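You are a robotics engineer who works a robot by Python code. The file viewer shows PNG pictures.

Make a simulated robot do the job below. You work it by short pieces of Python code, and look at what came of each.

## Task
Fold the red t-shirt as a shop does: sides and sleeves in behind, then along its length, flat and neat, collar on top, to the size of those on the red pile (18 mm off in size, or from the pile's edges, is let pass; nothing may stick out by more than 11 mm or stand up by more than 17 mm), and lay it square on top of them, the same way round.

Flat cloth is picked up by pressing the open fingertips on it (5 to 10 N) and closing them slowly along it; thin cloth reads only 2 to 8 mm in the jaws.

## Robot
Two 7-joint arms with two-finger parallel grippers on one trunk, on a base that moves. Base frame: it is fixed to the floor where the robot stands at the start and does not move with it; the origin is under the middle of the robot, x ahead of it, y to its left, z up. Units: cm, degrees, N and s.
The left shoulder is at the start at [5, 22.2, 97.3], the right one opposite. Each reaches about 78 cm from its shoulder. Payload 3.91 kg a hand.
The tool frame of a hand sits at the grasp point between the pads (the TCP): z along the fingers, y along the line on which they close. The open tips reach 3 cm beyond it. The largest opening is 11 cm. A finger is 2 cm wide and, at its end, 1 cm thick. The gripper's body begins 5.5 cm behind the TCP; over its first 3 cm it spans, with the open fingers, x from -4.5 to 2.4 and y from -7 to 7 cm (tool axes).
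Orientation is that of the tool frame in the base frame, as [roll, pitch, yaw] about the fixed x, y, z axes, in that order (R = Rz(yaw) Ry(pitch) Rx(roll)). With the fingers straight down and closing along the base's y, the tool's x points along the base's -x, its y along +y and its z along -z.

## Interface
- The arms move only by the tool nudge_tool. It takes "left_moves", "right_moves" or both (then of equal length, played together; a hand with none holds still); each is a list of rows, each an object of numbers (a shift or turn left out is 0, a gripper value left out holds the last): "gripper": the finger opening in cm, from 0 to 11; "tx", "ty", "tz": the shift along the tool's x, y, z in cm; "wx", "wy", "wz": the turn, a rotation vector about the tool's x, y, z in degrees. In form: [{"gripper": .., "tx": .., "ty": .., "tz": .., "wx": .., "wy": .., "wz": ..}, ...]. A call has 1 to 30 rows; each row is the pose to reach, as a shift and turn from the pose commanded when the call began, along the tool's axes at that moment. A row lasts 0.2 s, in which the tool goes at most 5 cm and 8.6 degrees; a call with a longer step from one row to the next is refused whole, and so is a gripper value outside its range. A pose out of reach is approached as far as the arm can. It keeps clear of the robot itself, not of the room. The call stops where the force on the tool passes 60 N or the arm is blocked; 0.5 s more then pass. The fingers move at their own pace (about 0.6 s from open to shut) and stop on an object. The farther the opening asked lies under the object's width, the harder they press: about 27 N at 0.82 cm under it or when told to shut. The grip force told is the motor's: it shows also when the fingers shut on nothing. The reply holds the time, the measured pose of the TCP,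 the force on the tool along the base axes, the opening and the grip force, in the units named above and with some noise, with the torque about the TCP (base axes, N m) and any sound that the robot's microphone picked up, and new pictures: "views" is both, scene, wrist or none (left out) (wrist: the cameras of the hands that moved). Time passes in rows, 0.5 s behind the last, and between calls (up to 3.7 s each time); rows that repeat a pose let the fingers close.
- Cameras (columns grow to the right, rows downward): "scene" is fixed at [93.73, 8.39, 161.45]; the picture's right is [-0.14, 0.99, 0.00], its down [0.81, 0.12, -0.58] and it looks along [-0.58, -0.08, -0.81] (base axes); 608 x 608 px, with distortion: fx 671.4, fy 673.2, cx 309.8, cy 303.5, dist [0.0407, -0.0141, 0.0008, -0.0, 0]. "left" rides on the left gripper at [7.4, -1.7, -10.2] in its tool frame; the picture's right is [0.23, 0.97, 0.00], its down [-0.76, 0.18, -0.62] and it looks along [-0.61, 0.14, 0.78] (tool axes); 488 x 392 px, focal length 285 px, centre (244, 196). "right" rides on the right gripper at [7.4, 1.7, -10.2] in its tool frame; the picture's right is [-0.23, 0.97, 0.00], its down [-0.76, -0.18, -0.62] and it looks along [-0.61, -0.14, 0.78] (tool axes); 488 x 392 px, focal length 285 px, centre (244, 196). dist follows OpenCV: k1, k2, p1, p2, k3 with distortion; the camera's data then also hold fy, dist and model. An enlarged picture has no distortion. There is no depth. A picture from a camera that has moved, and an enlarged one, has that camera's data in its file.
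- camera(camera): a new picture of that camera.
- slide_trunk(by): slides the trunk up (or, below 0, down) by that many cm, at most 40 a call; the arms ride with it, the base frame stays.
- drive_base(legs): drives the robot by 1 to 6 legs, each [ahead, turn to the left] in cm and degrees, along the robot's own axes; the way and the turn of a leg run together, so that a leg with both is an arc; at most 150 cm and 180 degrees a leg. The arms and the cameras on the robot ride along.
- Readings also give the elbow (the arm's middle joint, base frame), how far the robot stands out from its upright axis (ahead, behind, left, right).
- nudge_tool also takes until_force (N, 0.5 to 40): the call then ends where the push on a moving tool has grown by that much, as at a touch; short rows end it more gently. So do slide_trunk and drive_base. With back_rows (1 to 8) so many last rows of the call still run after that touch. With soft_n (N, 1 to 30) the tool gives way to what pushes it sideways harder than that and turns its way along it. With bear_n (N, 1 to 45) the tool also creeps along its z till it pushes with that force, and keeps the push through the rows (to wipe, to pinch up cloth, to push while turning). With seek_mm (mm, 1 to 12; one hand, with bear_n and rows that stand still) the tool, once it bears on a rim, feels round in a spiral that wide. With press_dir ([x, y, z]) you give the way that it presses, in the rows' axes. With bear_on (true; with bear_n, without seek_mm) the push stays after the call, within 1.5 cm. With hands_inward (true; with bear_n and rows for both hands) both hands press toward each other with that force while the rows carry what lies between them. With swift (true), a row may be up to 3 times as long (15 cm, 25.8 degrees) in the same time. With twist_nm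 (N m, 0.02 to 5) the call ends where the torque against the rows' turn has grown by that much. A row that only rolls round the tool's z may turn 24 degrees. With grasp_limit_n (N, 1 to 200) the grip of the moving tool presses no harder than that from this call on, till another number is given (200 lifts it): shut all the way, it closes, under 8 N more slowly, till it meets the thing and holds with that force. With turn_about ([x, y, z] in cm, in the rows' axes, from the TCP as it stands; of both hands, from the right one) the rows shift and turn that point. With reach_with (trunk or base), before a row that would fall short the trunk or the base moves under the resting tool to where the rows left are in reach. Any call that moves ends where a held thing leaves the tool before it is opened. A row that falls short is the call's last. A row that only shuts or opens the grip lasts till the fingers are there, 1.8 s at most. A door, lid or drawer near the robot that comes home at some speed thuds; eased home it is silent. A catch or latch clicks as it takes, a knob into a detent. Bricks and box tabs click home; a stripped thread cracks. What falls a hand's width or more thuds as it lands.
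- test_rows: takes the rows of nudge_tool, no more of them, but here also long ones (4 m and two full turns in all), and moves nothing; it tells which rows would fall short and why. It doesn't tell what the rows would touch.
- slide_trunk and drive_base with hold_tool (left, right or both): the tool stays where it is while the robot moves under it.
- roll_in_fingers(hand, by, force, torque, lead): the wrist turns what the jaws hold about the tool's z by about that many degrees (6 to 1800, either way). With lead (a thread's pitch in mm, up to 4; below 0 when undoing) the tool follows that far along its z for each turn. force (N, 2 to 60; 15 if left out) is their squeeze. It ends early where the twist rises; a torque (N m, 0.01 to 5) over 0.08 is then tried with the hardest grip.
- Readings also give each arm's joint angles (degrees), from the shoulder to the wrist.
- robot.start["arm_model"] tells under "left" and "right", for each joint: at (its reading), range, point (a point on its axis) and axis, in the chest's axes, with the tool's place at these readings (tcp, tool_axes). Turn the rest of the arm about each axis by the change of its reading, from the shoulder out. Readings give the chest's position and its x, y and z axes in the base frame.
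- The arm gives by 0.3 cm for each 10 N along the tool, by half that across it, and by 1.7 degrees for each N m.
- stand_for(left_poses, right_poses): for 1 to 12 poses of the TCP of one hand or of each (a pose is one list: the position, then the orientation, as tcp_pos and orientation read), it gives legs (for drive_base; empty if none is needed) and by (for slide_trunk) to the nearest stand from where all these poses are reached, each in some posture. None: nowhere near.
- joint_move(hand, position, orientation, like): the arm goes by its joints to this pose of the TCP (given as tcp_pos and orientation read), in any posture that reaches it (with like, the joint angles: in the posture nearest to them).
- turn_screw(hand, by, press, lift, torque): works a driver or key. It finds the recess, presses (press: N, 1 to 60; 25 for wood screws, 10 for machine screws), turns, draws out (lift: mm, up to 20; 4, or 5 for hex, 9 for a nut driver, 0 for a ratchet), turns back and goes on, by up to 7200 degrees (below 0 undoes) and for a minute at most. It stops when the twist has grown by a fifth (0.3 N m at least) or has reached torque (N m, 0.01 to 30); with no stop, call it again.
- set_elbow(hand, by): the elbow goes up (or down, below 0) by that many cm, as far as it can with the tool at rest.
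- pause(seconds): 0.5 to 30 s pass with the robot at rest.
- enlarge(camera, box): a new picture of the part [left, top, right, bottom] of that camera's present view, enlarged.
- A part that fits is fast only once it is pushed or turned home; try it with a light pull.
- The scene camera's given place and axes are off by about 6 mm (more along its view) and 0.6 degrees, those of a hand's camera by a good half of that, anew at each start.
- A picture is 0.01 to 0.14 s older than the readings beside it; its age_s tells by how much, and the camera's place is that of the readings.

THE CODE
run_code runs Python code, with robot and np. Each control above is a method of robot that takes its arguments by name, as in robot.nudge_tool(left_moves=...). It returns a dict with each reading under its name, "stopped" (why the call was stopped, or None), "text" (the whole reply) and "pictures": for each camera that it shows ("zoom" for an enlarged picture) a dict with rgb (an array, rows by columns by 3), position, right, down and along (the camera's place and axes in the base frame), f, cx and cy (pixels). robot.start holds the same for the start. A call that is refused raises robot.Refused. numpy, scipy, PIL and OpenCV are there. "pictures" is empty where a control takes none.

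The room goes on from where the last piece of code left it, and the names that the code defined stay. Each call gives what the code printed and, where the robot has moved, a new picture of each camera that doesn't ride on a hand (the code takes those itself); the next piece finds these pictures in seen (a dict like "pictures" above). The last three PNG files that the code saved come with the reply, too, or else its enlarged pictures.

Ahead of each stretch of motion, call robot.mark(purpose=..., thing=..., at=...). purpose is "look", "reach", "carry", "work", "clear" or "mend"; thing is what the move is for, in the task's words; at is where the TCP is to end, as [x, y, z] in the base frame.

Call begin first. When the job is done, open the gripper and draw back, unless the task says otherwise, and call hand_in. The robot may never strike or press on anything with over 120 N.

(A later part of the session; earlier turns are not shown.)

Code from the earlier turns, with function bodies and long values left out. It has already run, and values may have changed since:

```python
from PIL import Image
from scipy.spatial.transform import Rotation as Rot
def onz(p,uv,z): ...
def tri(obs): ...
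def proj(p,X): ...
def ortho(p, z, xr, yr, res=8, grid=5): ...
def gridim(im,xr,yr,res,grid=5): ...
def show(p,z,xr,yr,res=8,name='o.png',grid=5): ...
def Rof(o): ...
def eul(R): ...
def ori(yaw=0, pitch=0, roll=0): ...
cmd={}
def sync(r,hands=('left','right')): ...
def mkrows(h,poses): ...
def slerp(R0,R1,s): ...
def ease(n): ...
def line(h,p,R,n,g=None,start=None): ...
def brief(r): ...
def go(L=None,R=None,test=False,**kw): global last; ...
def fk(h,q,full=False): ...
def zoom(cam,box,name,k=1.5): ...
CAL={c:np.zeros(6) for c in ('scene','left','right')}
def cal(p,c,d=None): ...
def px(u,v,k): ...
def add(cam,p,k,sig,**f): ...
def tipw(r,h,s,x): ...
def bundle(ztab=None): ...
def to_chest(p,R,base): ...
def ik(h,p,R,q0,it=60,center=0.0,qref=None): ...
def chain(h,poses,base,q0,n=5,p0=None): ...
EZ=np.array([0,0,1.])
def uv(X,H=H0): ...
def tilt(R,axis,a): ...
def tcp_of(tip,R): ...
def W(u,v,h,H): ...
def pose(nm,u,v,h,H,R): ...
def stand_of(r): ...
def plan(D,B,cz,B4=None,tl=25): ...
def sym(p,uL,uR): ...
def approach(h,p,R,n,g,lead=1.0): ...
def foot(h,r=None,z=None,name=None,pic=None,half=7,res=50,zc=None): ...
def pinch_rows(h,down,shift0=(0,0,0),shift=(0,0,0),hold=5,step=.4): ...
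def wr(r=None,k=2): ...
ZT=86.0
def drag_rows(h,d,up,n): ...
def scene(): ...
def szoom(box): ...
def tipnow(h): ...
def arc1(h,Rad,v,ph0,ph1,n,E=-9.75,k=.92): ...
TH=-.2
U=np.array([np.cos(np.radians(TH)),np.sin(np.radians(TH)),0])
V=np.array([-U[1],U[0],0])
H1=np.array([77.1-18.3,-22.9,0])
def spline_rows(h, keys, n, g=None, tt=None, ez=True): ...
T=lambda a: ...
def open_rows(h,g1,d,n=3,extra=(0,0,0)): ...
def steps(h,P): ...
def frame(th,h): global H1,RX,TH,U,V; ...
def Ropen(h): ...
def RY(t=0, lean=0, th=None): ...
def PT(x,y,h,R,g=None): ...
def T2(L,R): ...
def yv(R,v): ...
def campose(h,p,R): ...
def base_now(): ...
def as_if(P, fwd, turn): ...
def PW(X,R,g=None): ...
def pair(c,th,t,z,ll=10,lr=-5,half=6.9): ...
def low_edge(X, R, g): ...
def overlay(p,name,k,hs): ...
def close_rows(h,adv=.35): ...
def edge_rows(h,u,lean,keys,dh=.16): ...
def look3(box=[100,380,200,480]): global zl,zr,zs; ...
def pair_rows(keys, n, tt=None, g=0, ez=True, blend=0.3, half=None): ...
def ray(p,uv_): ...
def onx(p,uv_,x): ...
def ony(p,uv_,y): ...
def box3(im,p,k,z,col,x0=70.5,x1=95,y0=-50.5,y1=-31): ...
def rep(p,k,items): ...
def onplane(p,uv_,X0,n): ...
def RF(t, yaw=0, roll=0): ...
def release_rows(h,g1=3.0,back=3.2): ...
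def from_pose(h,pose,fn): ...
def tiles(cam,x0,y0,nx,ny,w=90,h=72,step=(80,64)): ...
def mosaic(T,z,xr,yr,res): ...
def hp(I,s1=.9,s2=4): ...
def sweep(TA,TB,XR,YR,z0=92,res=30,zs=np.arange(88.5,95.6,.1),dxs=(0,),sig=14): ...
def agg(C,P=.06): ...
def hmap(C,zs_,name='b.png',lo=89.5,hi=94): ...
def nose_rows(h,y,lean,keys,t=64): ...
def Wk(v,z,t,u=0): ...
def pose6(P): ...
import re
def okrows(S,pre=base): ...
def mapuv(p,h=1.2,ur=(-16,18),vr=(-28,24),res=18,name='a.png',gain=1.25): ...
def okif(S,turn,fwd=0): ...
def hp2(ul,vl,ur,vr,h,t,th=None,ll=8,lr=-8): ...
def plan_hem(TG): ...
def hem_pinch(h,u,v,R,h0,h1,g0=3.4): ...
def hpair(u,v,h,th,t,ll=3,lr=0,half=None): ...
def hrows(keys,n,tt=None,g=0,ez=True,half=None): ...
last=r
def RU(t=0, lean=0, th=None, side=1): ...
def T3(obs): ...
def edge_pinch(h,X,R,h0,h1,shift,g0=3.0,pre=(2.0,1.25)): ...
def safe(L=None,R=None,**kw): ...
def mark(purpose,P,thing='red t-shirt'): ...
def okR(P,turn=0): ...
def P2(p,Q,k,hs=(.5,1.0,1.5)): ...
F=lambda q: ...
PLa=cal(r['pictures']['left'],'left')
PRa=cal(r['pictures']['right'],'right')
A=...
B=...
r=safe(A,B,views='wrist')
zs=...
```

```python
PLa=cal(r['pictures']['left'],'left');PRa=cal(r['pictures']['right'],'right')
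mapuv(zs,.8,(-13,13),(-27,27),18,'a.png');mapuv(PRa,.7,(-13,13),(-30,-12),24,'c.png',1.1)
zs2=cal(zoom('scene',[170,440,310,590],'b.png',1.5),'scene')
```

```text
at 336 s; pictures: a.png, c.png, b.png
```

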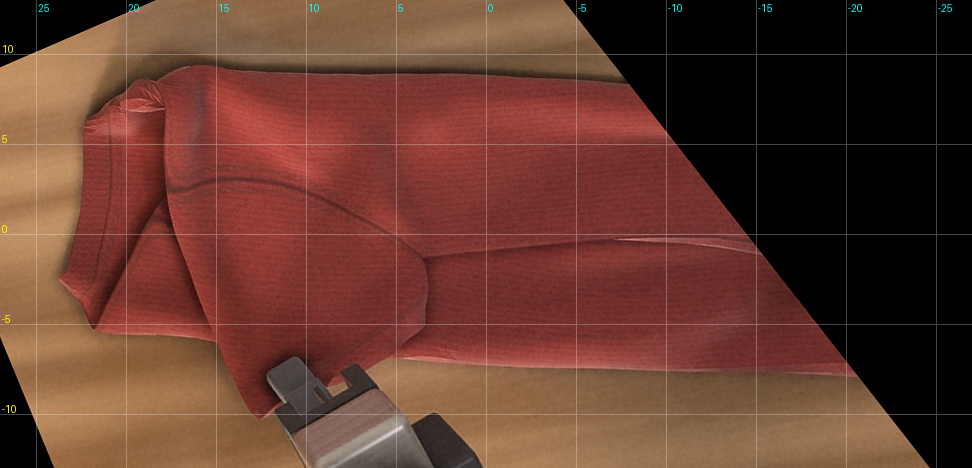

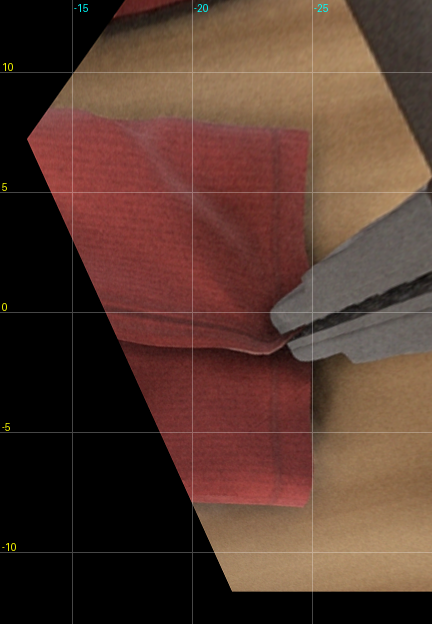

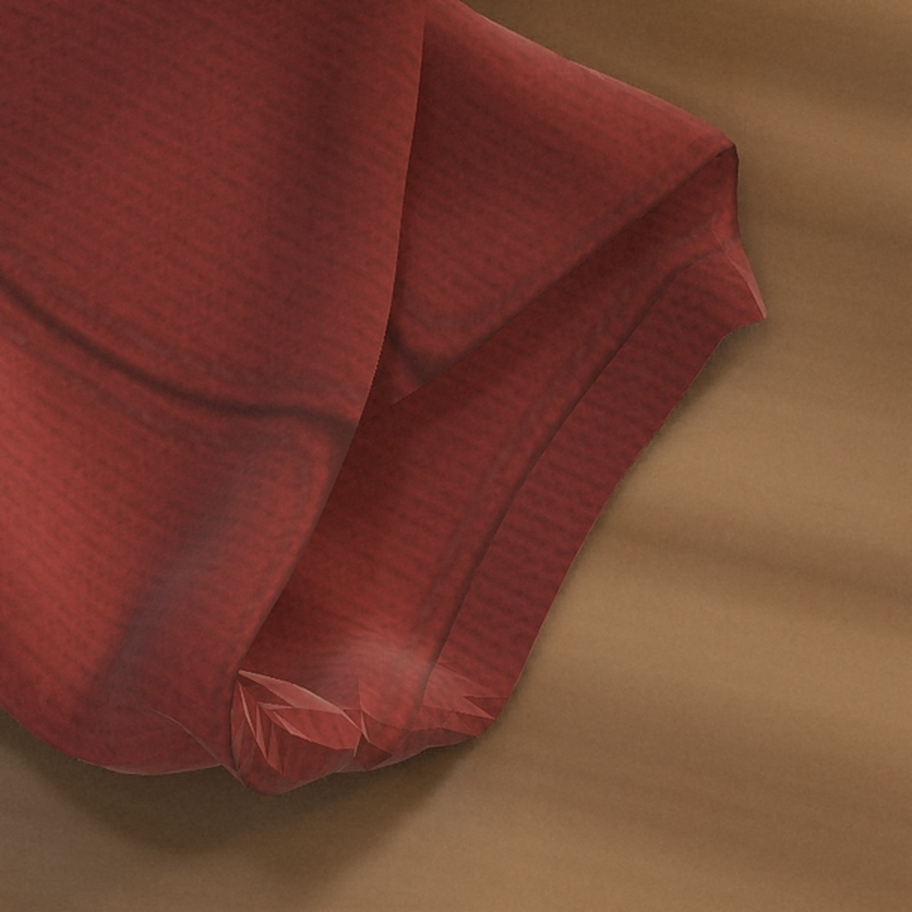

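```python
sync(last)
A=spline_rows('left',[(W(-4,11.5,7.5,H1),RU(10,0,TH+26)),(W(6,11.8,13.5,H1),RU(8,0,TH+12)),(W(15,12,14.3,H1),RU(8,0,TH+3)),(W(6.5,11.7,13,H1),RU(8,0,TH+14)),(W(-1,11.4,6.6,H1),RU(10,0,TH+26)),(W(-3.4,11.3,1.9,H1),RU(10,0,TH+29))],26,g=0,tt=[.14,.32,.5,.68,.86,1])
B=spline_rows('right',[(W(1,-24.3,4.2,H1),RU(8,0,TH+34)),(W(6,-24.4,7,H1),RU(4,0,TH+26)),(W(11.3,-24.6,7,H1),RU(2,0,TH+20)),(W(7,-24.6,6.4,H1),RU(4,0,TH+27)),(W(3.1,-24.5,3.6,H1),RU(8,0,TH+34)),(W(2.0,-24.4,1.3,H1),RU(10,0,TH+36))],26,g=0,tt=[.14,.32,.5,.68,.86,1])
mark('mend',A);r=safe(A,B,views='wrist')
PLa=cal(r['pictures']['left'],'left');PRa=cal(r['pictures']['right'],'right');zs=cal(zoom('scene',[0,280,328,608],'b.png',1.5),'scene')
mapuv(zs,.8,(-13,15),(-27,27),18,'a.png');mapuv(PRa,.7,(-13,13),(-30,-12),24,'c.png',1.1);
```

```text
t 341.6 stopped None
left [63.17, -9.05, 90.9] [170.0, 0.1, 104.2] F [0.6, 2.4, -0.7] gap 0.38 gf 8.5 J [102.4, 38.1, -126.2, 125.6, 72.1, -67.2, 38.5] el [66.8, 14.4, 123.7]
right [59.02, -44.93, 90.21] [170.3, 0.0, 110.8] F [0.0, -0.3, 1.6] gap 0.25 gf 8.3 J [72.8, 47.1, -87.7, 101.7, -105.4, 72.8, -78.9] el [30.7, -59.3, 113.3]
base [24.24, -9.73, -23.9] chest [24.36, -9.85, 119.61] [-43.8, 4.4] out [51.0, 29.0, 46.0, 49.0]
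at 342 s; pictures: scene, b.png, a.png, c.png
```

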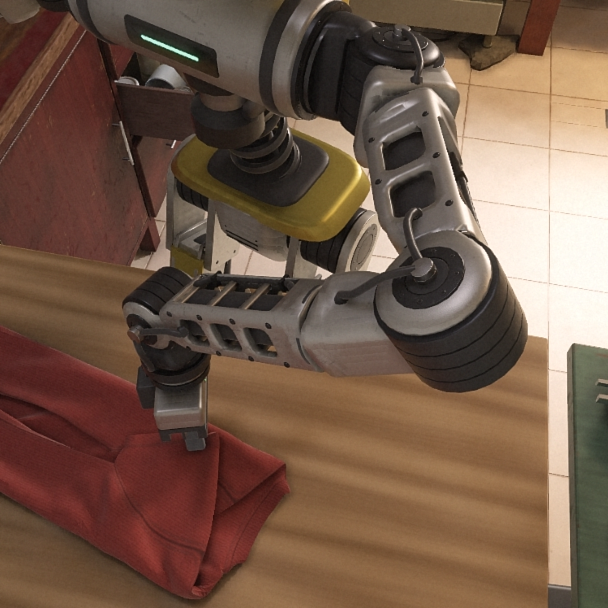

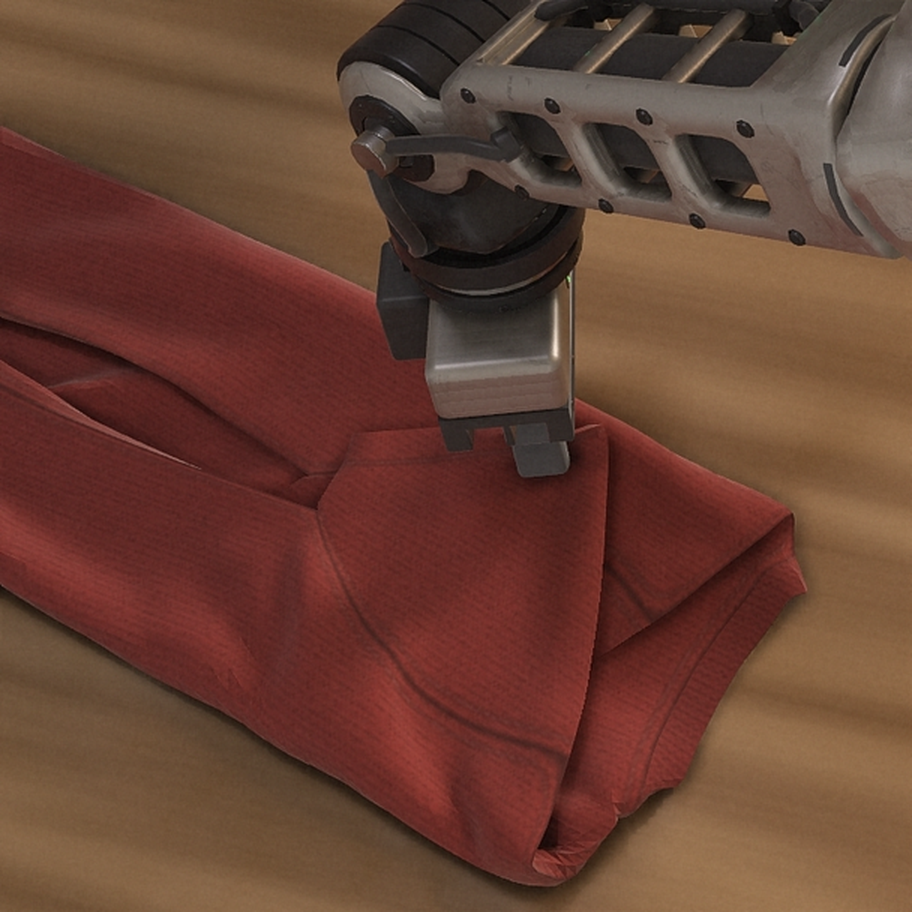

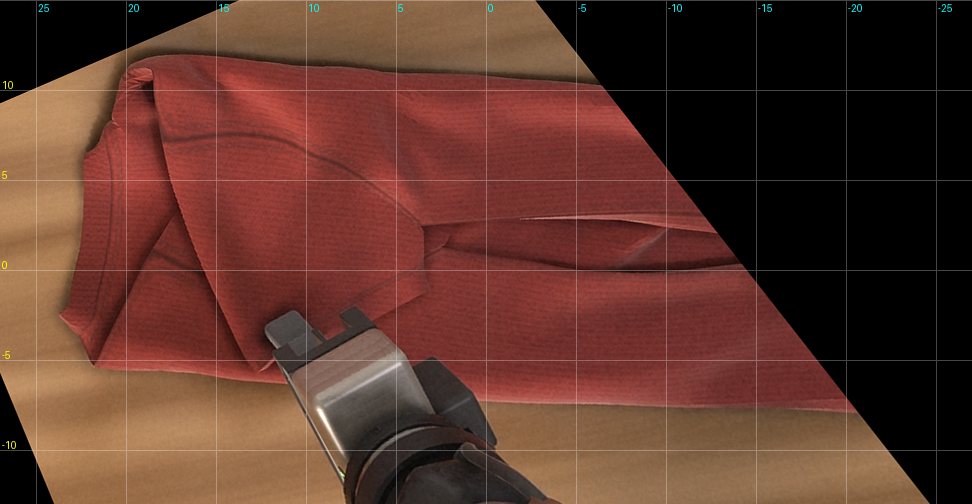

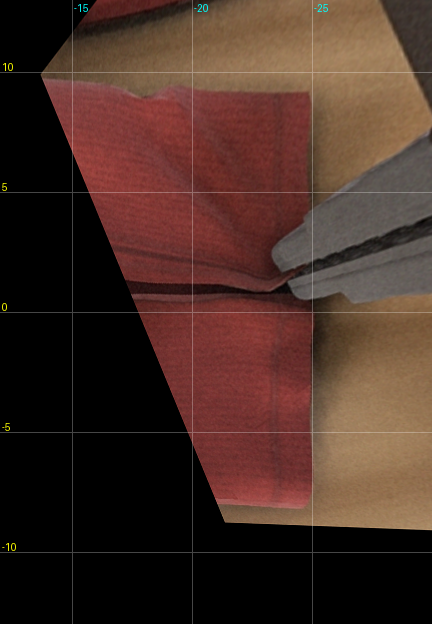

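```python
frame(-18.2,W(1.95,0,0,H1)[:2]);print(H1,uv(tipnow('left'),H1),uv(tipnow('right'),H1))
def RYn(t=0,lean=0,th=None): return RY(t,lean,th)*Rot.from_euler('z',180,degrees=True)
def okL(P,turn=0):
    t=robot.test_rows(left_moves=mkrows('left',as_if(P,0,turn) if turn else P),right_moves=mkrows('right',[PW(W(-8,-22,6,H1),RU(10,0,TH+36))]*len(P)))['text']
    return 'ok' if 'every row' in t else t[26:150]
for v,t,ln in [(-24,0,0),(-24,0,-15),(-24,0,-25),(-24,8,-15),(-20,0,0),(-20,0,-15),(-17,0,0),(-17,-10,-10)]:
    print(v,t,ln,okL([PW(W(2,0,10,H1),RU(0,0,TH-40)),PW(W(5,-10,8,H1),RY(t,ln)),PW(W(5.5,v,.5,H1),RY(t,ln))]))
```

```text
[ 65.81512254 -21.23644227   0.        ] [-5.95326177 10.99414273] [  1.36944987 -24.36159082]
-24 0 0 : row 3 (row 3: joint 2 at its end (1 is at the shoulder); short by 4.7 cm and 0.0 degrees; no clear posture reaches the las
-24 0 -15 : row 3 (row 3: joint 2 at its end (1 is at the shoulder); short by 1.5 cm and 0.0 degrees; no clear posture reaches the las
-24 0 -25 : row 3 (row 3: the arm would meet the other arm; short by 7.1 cm and 0.0 degrees; the last pose is in reach with the trunk 
-24 8 -15 ok
-20 0 0 : row 3 (row 3: joint 2 at its end (1 is at the shoulder); short by 0.7 cm and 0.0 degrees; the last pose is in reach with t
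-20 0 -15 ok
-17 0 0 ok
-17 -10 -10 ok
at 342 s; pictures: scene
```

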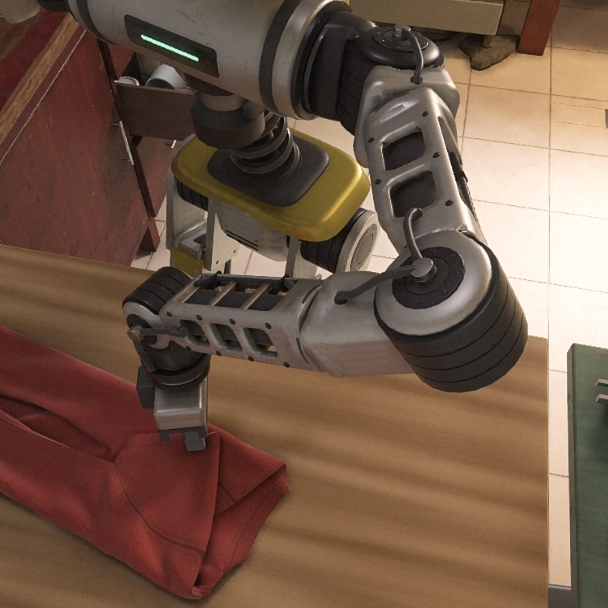

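```python
def up(P,dz): return [(p+EZ*dz,R,g) for p,R,g in P]
def ok2(S,dz=0,turn=0):
    L_=up([p[0] for p in S],dz);R_=up([p[1] for p in S],dz)
    if turn: L_=as_if(L_,0,turn);R_=as_if(R_,0,turn)
    t=robot.test_rows(left_moves=mkrows('left',L_),right_moves=mkrows('right',R_))['text']
    if 'every row' in t: return 'ok'
    return ' | '.join(m[0]+' '+m[1]+' '+m[2][:70] for m in re.findall(r'(left|right) hand would fall short: row ([\d, ]+) \(row \d+: ([^)]*\)?[^)]*)',t))
pre=[(PW(W(2,5,10,H1),RU(0,0,TH-20)),PW(W(-4,-24,8,H1),RU(0,0,TH-20))),(PW(W(5,-8,8,H1),RY(0,0)),PW(W(-5.5,-24,5,H1),RY(-15,-15)))]
for dz in (0,6,12):
    for t,ln in [(0,-8),(0,-15),(4,-10),(4,-15)]:
        print(dz,t,ln,ok2(pre+[(PW(W(5.8,-24,.5,H1),RY(t,ln)),PW(W(-5.8,-24,.6,H1),RY(-15,ln-12)))],dz))
for dz in (0,8):
    for t in (-10,-18,-25):
        print('end',dz,t,ok2(pre+[(PW(W(5.8,0,14,H1),RY(5,-5)),PW(W(-5.8,0,14,H1),RY(-10,-18))),(PW(W(5.8,20.5,2.5,H1),RY(25,-5)),PW(W(-5.8,20.5,2.5,H1),RY(t,-20)))],dz))
```

```text
0 0 -8 left 3 joint 2 at its end (1 is at the shoulder); short by 3.2 cm and 1.0 deg
0 0 -15 left 3 joint 2 at its end (1 is at the shoulder); short by 1.8 cm and 2.0 deg
0 4 -10 left 3 joint 2 at its end (1 is at the shoulder); short by 1.0 cm and 1.0 deg
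0 4 -15 ok
6 0 -8 left 3 joint 2 at its end (1 is at the shoulder); short by 2.3 cm and 1.0 deg
6 0 -15 left 3 joint 2 at its end (1 is at the shoulder); short by 0.9 cm and 1.0 deg
6 4 -10 ok
6 4 -15 ok
12 0 -8 left 3 joint 2 at its end (1 is at the shoulder); short by 2.1 cm and 1.0 deg
12 0 -15 left 3 joint 2 at its end (1 is at the shoulder); short by 0.9 cm and 1.0 deg
12 4 -10 ok
12 4 -15 ok
end 0 -10 right 4 joint 2 at its end (1 is at the shoulder); short by 1.9 cm and 0.0 deg
end 0 -18 ok
end 0 -25 ok
end 8 -10 right 4 joint 2 at its end (1 is at the shoulder); short by 2.1 cm and 0.0 deg
end 8 -18 ok
end 8 -25 ok
at 342 s; pictures: scene
```

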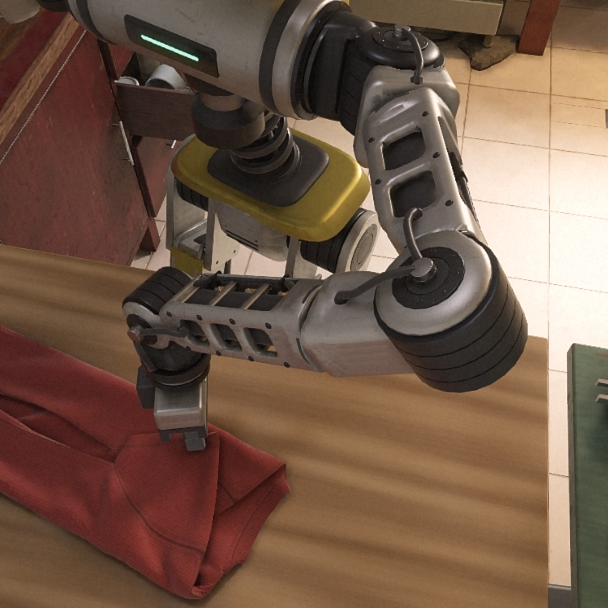

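```python
import inspect
brief(last)
ps=robot.camera(camera='scene')['pictures']['scene'];pl=robot.camera(camera='left')['pictures']['left'];pr=robot.camera(camera='right')['pictures']['right']
Image.fromarray(pl['rgb']).resize((976,784),Image.LANCZOS).save('left.png');Image.fromarray(pr['rgb']).resize((976,784),Image.LANCZOS).save('right.png')
zs=zoom('scene',[0,290,330,560],'b.png',1.6)
```

```text
t 341.6 stopped None
left [63.17, -9.05, 90.9] [170.0, 0.1, 104.2] F [0.6, 2.4, -0.7] gap 0.38 gf 8.5 J [102.4, 38.1, -126.2, 125.6, 72.1, -67.2, 38.5] el [66.8, 14.4, 123.7]
right [59.02, -44.93, 90.21] [170.3, 0.0, 110.8] F [0.0, -0.3, 1.6] gap 0.25 gf 8.3 J [72.8, 47.1, -87.7, 101.7, -105.4, 72.8, -78.9] el [30.7, -59.3, 113.3]
base [24.24, -9.73, -23.9] chest [24.36, -9.85, 119.61] [-43.8, 4.4] out [51.0, 29.0, 46.0, 49.0]
at 342 s; pictures: left.png, right.png, b.png
```

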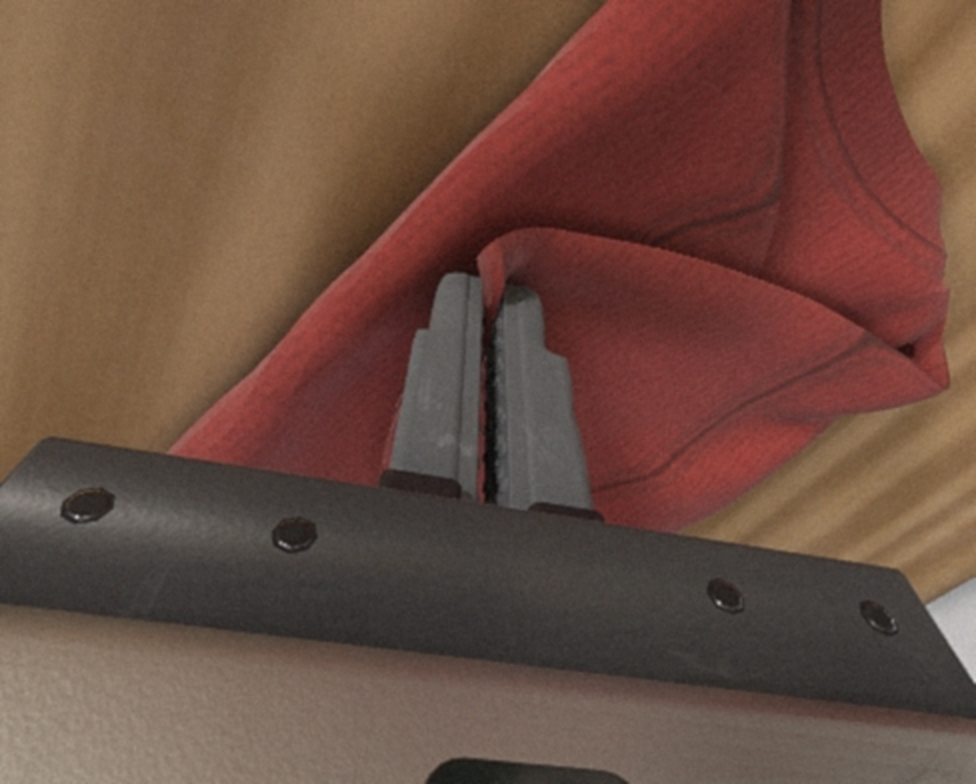

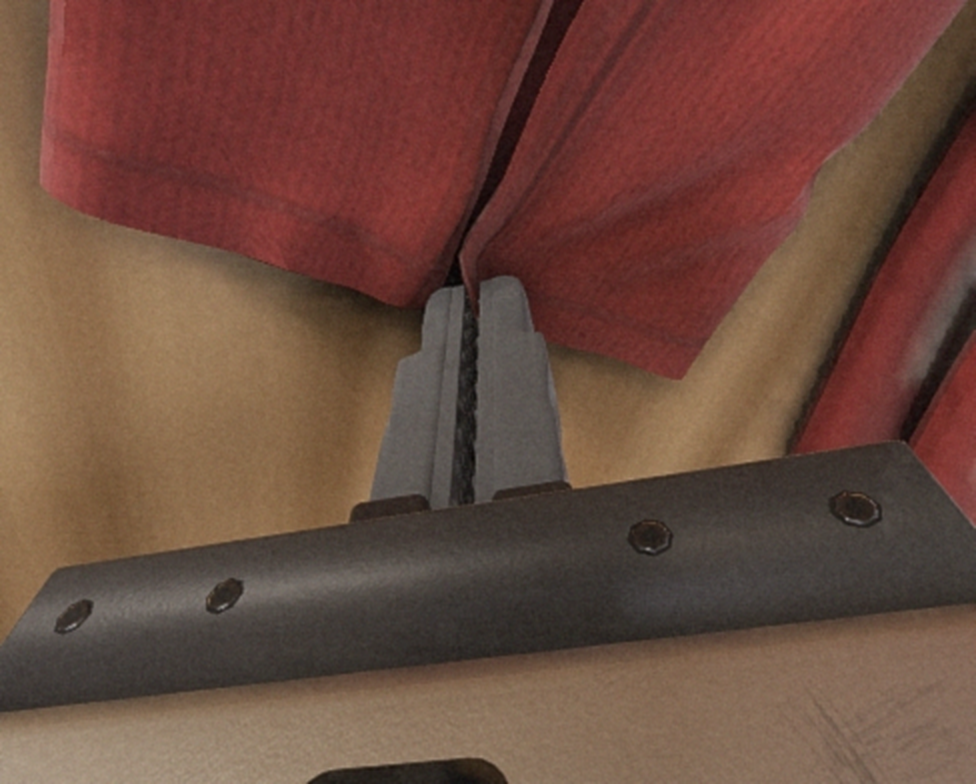

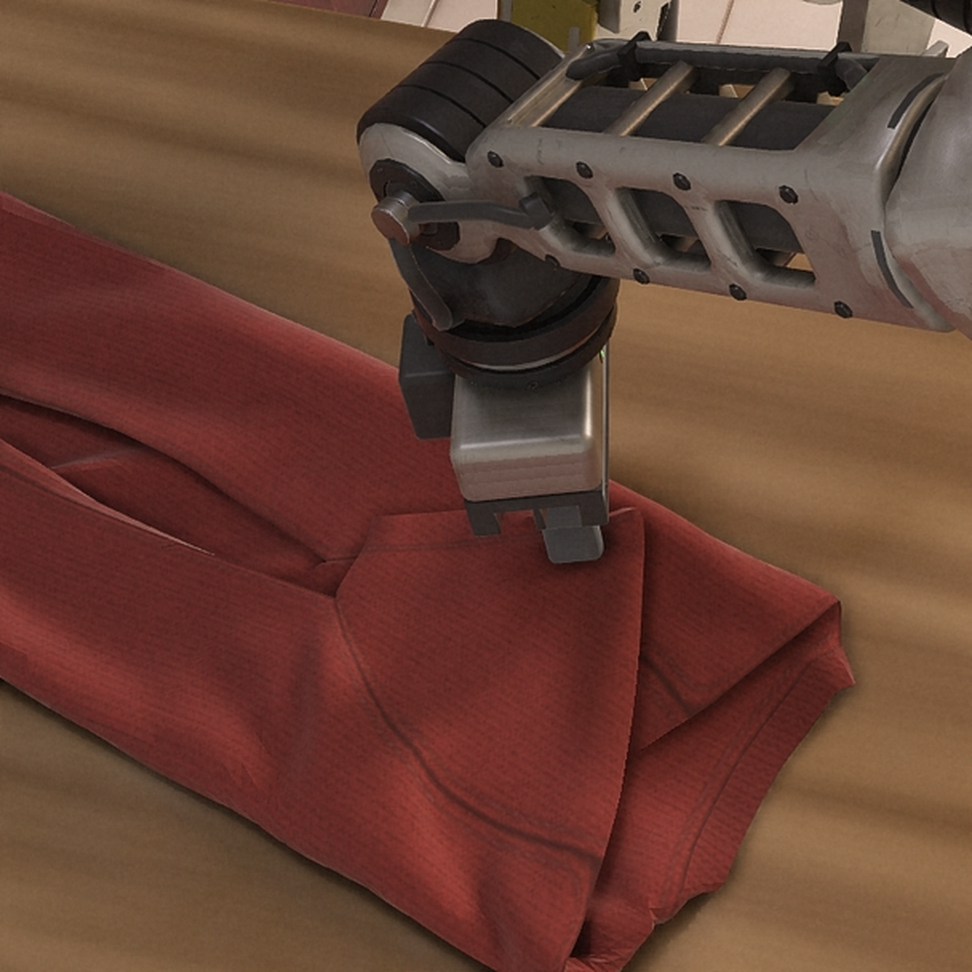

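```python
Image.fromarray(ps['rgb']).resize((1216,1216),Image.LANCZOS).save('s.png')
mapuv(cal(ps,'scene'),h=1.0,ur=(-16,18),vr=(-32,30),res=18,name='a.png')
for h in ('left','right'):
    sync(last);t=tipnow(h);print(h,uv(t,H1).round(2),(t[2]-ZT).round(2),'y axis',cmd[h][1].apply([0,1,0])@U,cmd[h][1].apply([0,1,0])@V)
print(CAL)
```

```text
left [-5.88 11.03] 1.95 y axis 0.8313382924365489 0.5279422750404965
right [  1.34 -24.31] 1.25 y axis 0.7660354701965285 0.6203232926261785
{'scene': array([-0.25406651,  0.20251048, -0.14758083,  0.09500633,  0.21818508,
       -0.05880961]), 'left': array([-0.10292382, -0.32783457,  0.07115392,  0.21735835, -0.15468794,
       -0.20478898]), 'right': array([-0.11891444,  0.08968019, -0.10705271,  0.12459521, -0.32656857,
       -0.18006315])}
at 342 s; pictures: s.png, a.png
```

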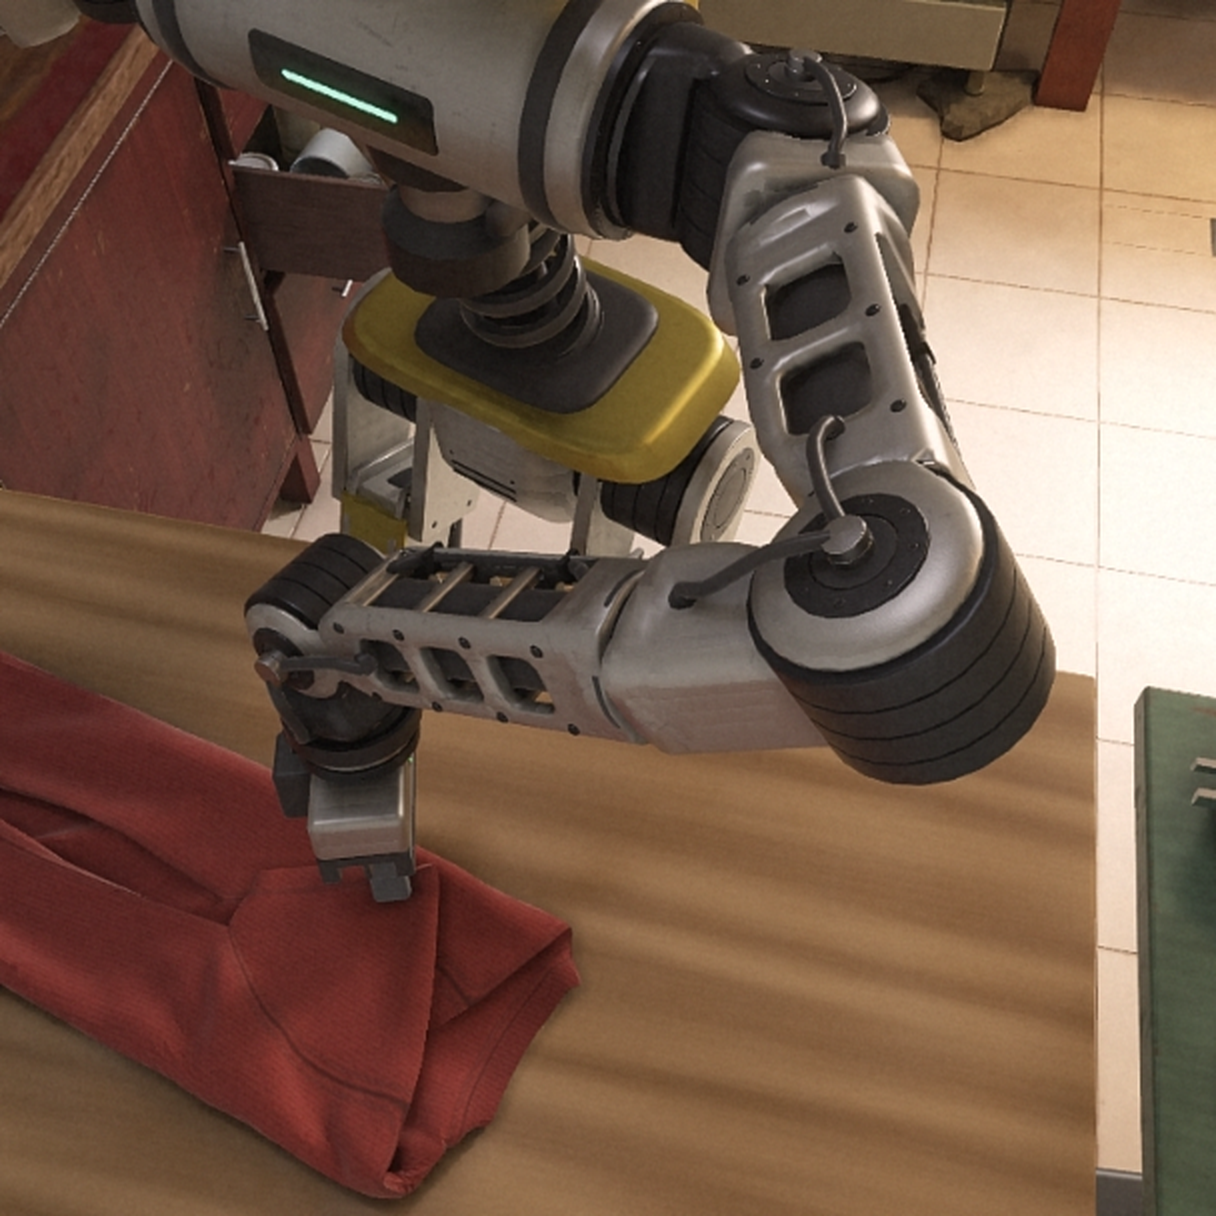

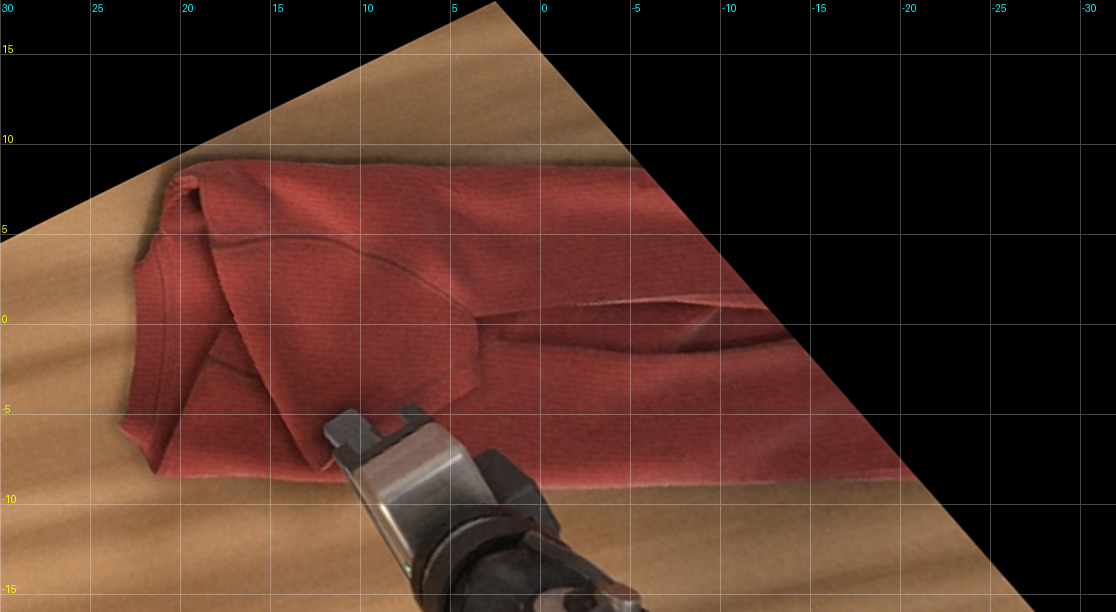

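```python
import itertools
for dz in (0,-4,6,12):
  for t in (-6,0,4,8):
    row=[]
    for lean in (0,-6,-12,-18):
        Lp=[PW(W(5.6,-24.3,.5,H1),RY(t,lean))];Rp=[PW(W(-5.8,-24.3,.5,H1),RY(-12,min(-12,lean-14)))]
        row.append(ok2([(Lp[0],Rp[0])],dz)[:28])
    print(dz,t,row)
```

```text
0 -6 ['left 1 joint 2 at its end (1', 'left 1 joint 2 at its end (1', 'left 1 joint 2 at its end (1', 'left 1 joint 2 at its end (1']
0 0 ['left 1 joint 2 at its end (1', 'left 1 joint 2 at its end (1', 'left 1 joint 2 at its end (1', 'left 1 joint 2 at its end (1']
0 4 ['left 1 joint 2 at its end (1', 'left 1 joint 2 at its end (1', 'left 1 joint 2 at its end (1', 'ok']
0 8 ['left 1 joint 2 at its end (1', 'left 1 joint 2 at its end (1', 'ok', 'ok']
-4 -6 ['left 1 joint 2 at its end (1', 'left 1 joint 2 at its end (1', 'left 1 joint 2 at its end (1', 'left 1 joint 2 at its end (1']
-4 0 ['left 1 joint 2 at its end (1', 'left 1 joint 2 at its end (1', 'left 1 joint 2 at its end (1', 'left 1 joint 2 at its end (1']
-4 4 ['left 1 joint 2 at its end (1', 'left 1 joint 2 at its end (1', 'left 1 joint 2 at its end (1', 'left 1 joint 2 at its end (1']
-4 8 ['left 1 joint 2 at its end (1', 'left 1 joint 2 at its end (1', 'ok', 'ok']
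6 -6 ['left 1 joint 2 at its end (1', 'left 1 joint 2 at its end (1', 'left 1 joint 2 at its end (1', 'left 1 joint 2 at its end (1']
6 0 ['left 1 joint 2 at its end (1', 'left 1 joint 2 at its end (1', 'left 1 joint 2 at its end (1', 'left 1 joint 2 at its end (1']
6 4 ['left 1 joint 2 at its end (1', 'left 1 joint 2 at its end (1', 'ok', 'ok']
6 8 ['left 1 joint 2 at its end (1', 'ok', 'ok', 'ok']
12 -6 ['left 1 joint 2 at its end (1', 'left 1 joint 2 at its end (1', 'left 1 joint 2 at its end (1', 'left 1 joint 2 at its end (1']
12 0 ['left 1 joint 2 at its end (1', 'left 1 joint 2 at its end (1', 'left 1 joint 2 at its end (1', 'left 1 joint 2 at its end (1']
12 4 ['left 1 joint 2 at its end (1', 'left 1 joint 2 at its end (1', 'ok', 'ok']
12 8 ['left 1 joint 2 at its end (1', 'ok', 'ok', 'ok']
at 342 s; pictures: scene
```

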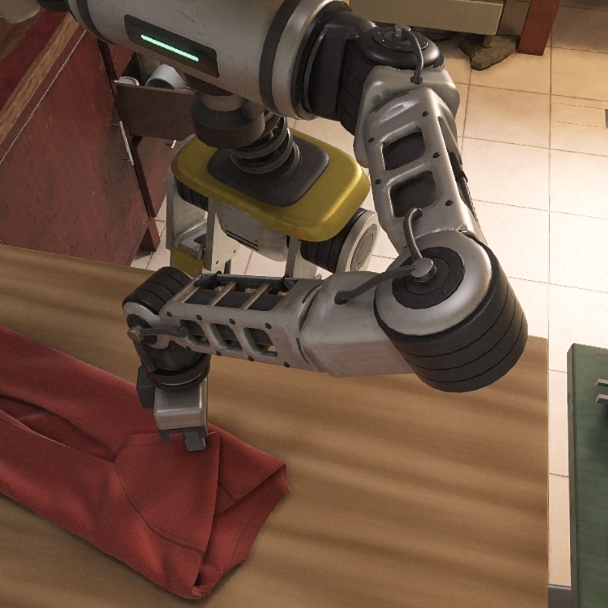

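```python
RL0=RY(0,-17,TH-20)
print('left alone',okL([PW(W(5.6,-24.3,.5,H1),RL0)]))
def path2(Lk,Rk,n=8):
    L=spline_rows('left',Lk,n,ez=False);R=spline_rows('right',Rk,n,ez=False);return list(zip(L,R))
for nm,F in (('RY',RY),('RYn',RYn)):
  for t in (-10,-20,-30):
    row=[]
    for lean in (-5,-10,-15,-20):
        S=path2([(W(0,-5,6,H1),RY(3,-8,TH+30)),(W(5.6,-24.3,.5,H1),RL0)],[(W(-4,-26,5,H1),F(t,lean,TH+(60 if nm=='RY' else -25))),(W(-5.8,-24.3,.5,H1),F(t,lean))])
        row.append(ok2(S)[:44])
    print(nm,t,row)
```

```text
left alone : row 1 (row 1: the arm would meet the other arm; short by 8.4 cm and 33.0 degrees; the last pose is in reach with the trunk
RY -10 ['ok', 'ok', 'ok', 'ok']
RY -20 ['ok', 'ok', 'ok', 'ok']
RY -30 ['ok', 'ok', 'ok', 'ok']
RYn -10 ['ok', 'ok', 'ok', 'ok']
RYn -20 ['ok', 'ok', 'ok', 'ok']
RYn -30 ['ok', 'ok', 'ok', 'ok']
at 342 s; pictures: scene
```

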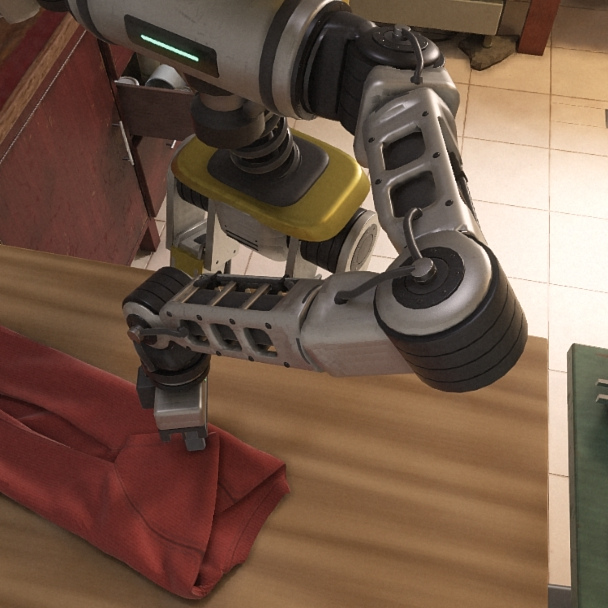

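```python
S=path2([(W(0,-5,6,H1),RY(3,-8,TH+30)),(W(5.6,-24.3,.5,H1),RL0)],[(W(-4,-26,5,H1),RY(-10,-5,TH+60)),(W(-5.8,-24.3,.5,H1),RY(-10,-5))])
print(robot.test_rows(left_moves=mkrows('left',[s[0] for s in S]),right_moves=mkrows('right',[s[1] for s in S]))['text'])
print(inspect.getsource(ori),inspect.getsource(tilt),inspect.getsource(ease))
def hand_pts(pose,side,g=3):
    # rough hull samples of a hand: fingers, rail, body, camera, wrist
    p,R=pose[0],pose[1];B=[]
    def box(x,y,z,st=1.0):
        B.append(np.stack(np.meshgrid(*[np.linspace(a,b,int(np.ceil((b-a)/st))+1) for a,b in (x,y,z)]),-1).reshape(-1,3))
    box((-1,1),(-g/2-1.6,g/2+1.6),(-5.5,3));box((-4.5,2.4),(-5.5,5.5),(-8.5,-5.5));box((-4.5,3.5),(-4,4),(-14,-8.5))
    cy=-1.7 if side=='left' else 1.7
    box((3,9.8),(cy-2.4,cy+2.4),(-14,-9));box((-4.3,4.3),(-4.3,4.3),(-26,-14))
    return p+R.apply(np.vstack(B))
from scipy.spatial import cKDTree
def clear(Lp,Rp): return round(float(cKDTree(hand_pts(Lp,'left')).query(hand_pts(Rp,'right'))[0].min()),1)
Lp=PW(W(5.6,-24.3,.5,H1),RL0)
for nm,F in (('RY',RY),('RYn',RYn)):
  for t in (-10,-20,-30):
    print(nm,t,[clear(Lp,PW(W(-5.8,-24.3,.5,H1),F(t,lean))) for lean in (-5,-10,-15,-20,-27)])
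a=pair((70,-40),90,0,100,17,-9,4.7);print('known good',clear(*a))
```

```text
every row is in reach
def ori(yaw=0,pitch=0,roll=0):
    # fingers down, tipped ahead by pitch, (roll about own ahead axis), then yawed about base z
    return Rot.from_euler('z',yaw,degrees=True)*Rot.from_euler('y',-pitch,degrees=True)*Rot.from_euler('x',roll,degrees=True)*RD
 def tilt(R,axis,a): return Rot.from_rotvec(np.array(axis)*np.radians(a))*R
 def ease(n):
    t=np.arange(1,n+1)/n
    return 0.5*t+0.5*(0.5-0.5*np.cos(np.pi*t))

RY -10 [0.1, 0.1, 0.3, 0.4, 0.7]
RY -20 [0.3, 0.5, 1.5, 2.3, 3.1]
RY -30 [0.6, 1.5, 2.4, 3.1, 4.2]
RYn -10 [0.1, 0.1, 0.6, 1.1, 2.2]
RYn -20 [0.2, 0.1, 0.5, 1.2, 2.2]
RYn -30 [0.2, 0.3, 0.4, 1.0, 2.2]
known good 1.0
at 342 s; pictures: scene
```

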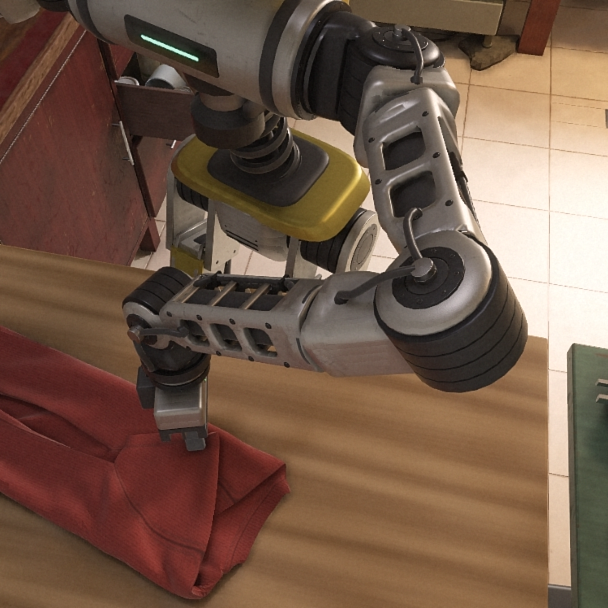

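```python
def pathS(ul,RLs,ur,RRs,ends=None):
    Lk=[(W(-6,-5,6,H1),RY(3,-4,TH+60)),(W(ul,-24.3,.5,H1),RLs)];Rk=[(W(4,-26,5,H1),RY(0,0,TH+60)),(W(ur,-24.3,.5,H1),RRs)]
    S=path2(Lk,Rk)
    if ends:
        S=S+[(PW(W(ul,v,h,H1),RY(*a)),PW(W(ur,v,h,H1),RY(*b))) for v,h,a,b in ends]
    return S
for t in (-4,0,3):
    row=[]
    for lean in (0,-5,-10,-15):
        S=pathS(-5.8,RY(t,lean),5.8,RY(-4,8));row.append((ok2(S)[:24],clear(*S[-1])))
    print(t,row)
print('end')
for tr in (-15,-22,-28,-34):
    row=[]
    for lr in (6,0,-8):
        S=pathS(-5.8,RY(3,-12),5.8,RY(-4,8),[(-12,11,(3,-12),(-6,6)),(0,14,(5,-12),(-10,4)),(12,10,(8,-12),(tr*.75,lr)),(20,2,(12,-12),(tr,lr))]);row.append((ok2(S)[:34],clear(*S[-1])))
    print(tr,row)
```

```text
-4 [('left 8 joint 2 at its en', 0.1), ('left 8 joint 2 at its en', 0.2), ('left 8 joint 2 at its en', 1.4), ('left 8 joint 2 at its en', 2.7)]
0 [('ok', 0.1), ('ok', 0.3), ('ok', 1.4), ('ok', 2.6)]
3 [('ok', 0.1), ('ok', 0.2), ('ok', 1.3), ('ok', 2.6)]
end
-15 [('right 11, 12 joint 2 at its end (1', 1.4), ('right 12 joint 2 at its end (1 is ', 1.1), ('right 12 joint 2 at its end (1 is ', 1.4)]
-22 [('right 12 joint 2 at its end (1 is ', 2.0), ('right 12 joint 2 at its end (1 is ', 1.7), ('right 12 joint 2 at its end (1 is ', 1.6)]
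-28 [('right 12 joint 2 at its end (1 is ', 3.0), ('right 12 joint 2 at its end (1 is ', 2.9), ('ok', 2.6)]
-34 [('right 12 joint 2 at its end (1 is ', 4.1), ('right 12 joint 2 at its end (1 is ', 3.9), ('ok', 3.7)]
at 342 s; pictures: scene
```

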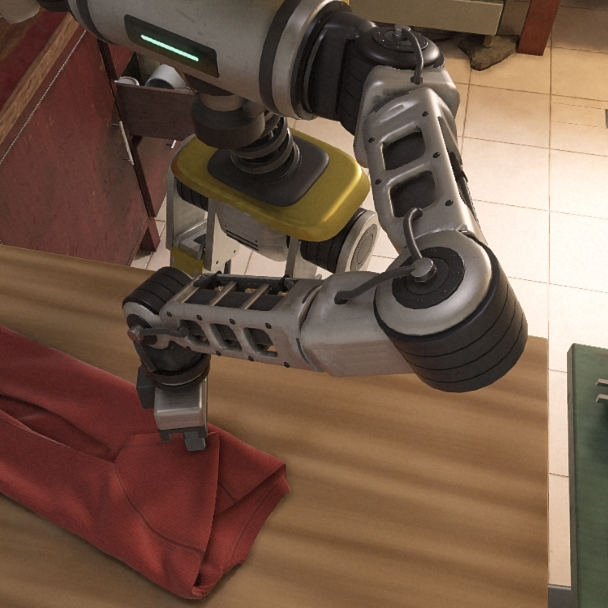

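```python
sync(last)
def rel_rows(h,th,keys):
    t0=tipnow(h);d=np.array([np.cos(np.radians(th)),np.sin(np.radians(th)),0]);out=[]
    for s,hh,t,g in keys:
        X=t0-d*s;X[2]=ZT+hh;out.append(PW(X,RU(t,0,th),g))
    return out
L=rel_rows('left',TH+32,[(.5,1.95,7,1.4),(.9,1.9,3,1.4),(1.45,1.55,0,1.4),(1.55,1.0,0,1.4),(1.55,.95,0,1.4),(1.55,2.0,0,1.4)])
R=rel_rows('right',TH+39,[(.5,1.3,7,1.4),(.9,1.25,3,1.4),(1.45,1.1,0,1.4),(1.55,.68,0,1.4),(1.55,.62,0,1.4),(1.55,1.8,0,1.4)])
n=20
gL=lambda s:1.4+2*min(1,max(0,(s-.15)/.5))
L+=from_pose('left',L[-1],lambda:spline_rows('left',[(W(-6.5,9,5,H1),RU(0,0,TH+18)),(W(0,0,8,H1),RY(4,-4,TH+55)),(W(5.6,-8,7,H1),RY(5,-8,TH))],n,gL,[.13,.56,1]))
R+=from_pose('right',R[-1],lambda:spline_rows('right',[(W(-.4,-25.3,4.5,H1),RU(0,0,TH+25)),(W(-3.5,-25,6,H1),RY(0,0,TH+60)),(W(-5.8,-24.3,4.5,H1),RY(0,0,TH))],n,gL,[.13,.56,1]))
print(steps('left',L),steps('right',R),min(clear(a,b) for a,b in zip(L,R)));T2(L,R)
```

```text
(1.89, 8.13) (1.18, 8.51) 6.9
    every row is in reach
at 342 s; pictures: scene
```

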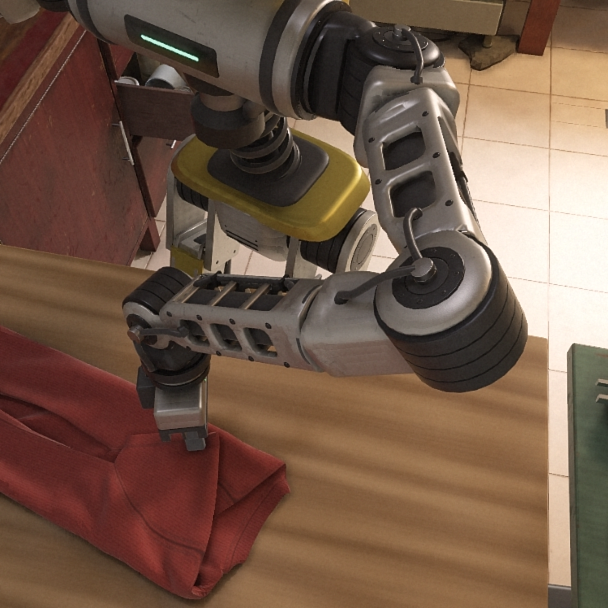

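```python
La,Ra,Lb,Rb=L[:9],R[:9],L[9:],R[9:]
mark('clear',La);r=safe(La,Ra,views='wrist');wr();zs=zoom('scene',[0,290,330,620],'b.png',1.0)
```

```text
t 343.9 stopped None
left [62.32, -10.29, 93.56] [-180.0, -0.1, 93.0] F [1.3, 1.3, -2.0] gap 1.39 gf 0.2 J [105.0, 40.4, -122.1, 122.7, 87.9, -65.3, 16.3] el [66.4, 15.6, 124.7]
right [57.64, -45.27, 93.24] [179.7, -0.1, 100.0] F [-0.3, 0.0, -0.3] gap 1.35 gf 0.0 J [77.3, 44.8, -87.0, 100.7, -100.0, 85.5, -67.7] el [32.2, -59.0, 114.7]
base [24.24, -9.73, -23.9] chest [24.35, -9.87, 119.56] [-43.8, 4.4] out [51.0, 29.0, 47.0, 48.0]
Traceback (most recent call last):
  File "code163", line 2, in <module>
    mark('clear',La);r=safe(La,Ra,views='wrist');wr();zs=zoom('scene',[0,290,330,620],'b.png',1.0)
                                                         ~~~~^^^^^^^^^^^^^^^^^^^^^^^^^^^^^^^^^^^^^
  File "code10", line 2, in zoom
    p=robot.enlarge(camera=cam,box=box)['pictures']['zoom']
      ~~~~~~~~~~~~~^^^^^^^^^^^^^^^^^^^^
Refused: 620 is not a number from 0 to 608
at 344 s; pictures: scene, left.png, right.png
```

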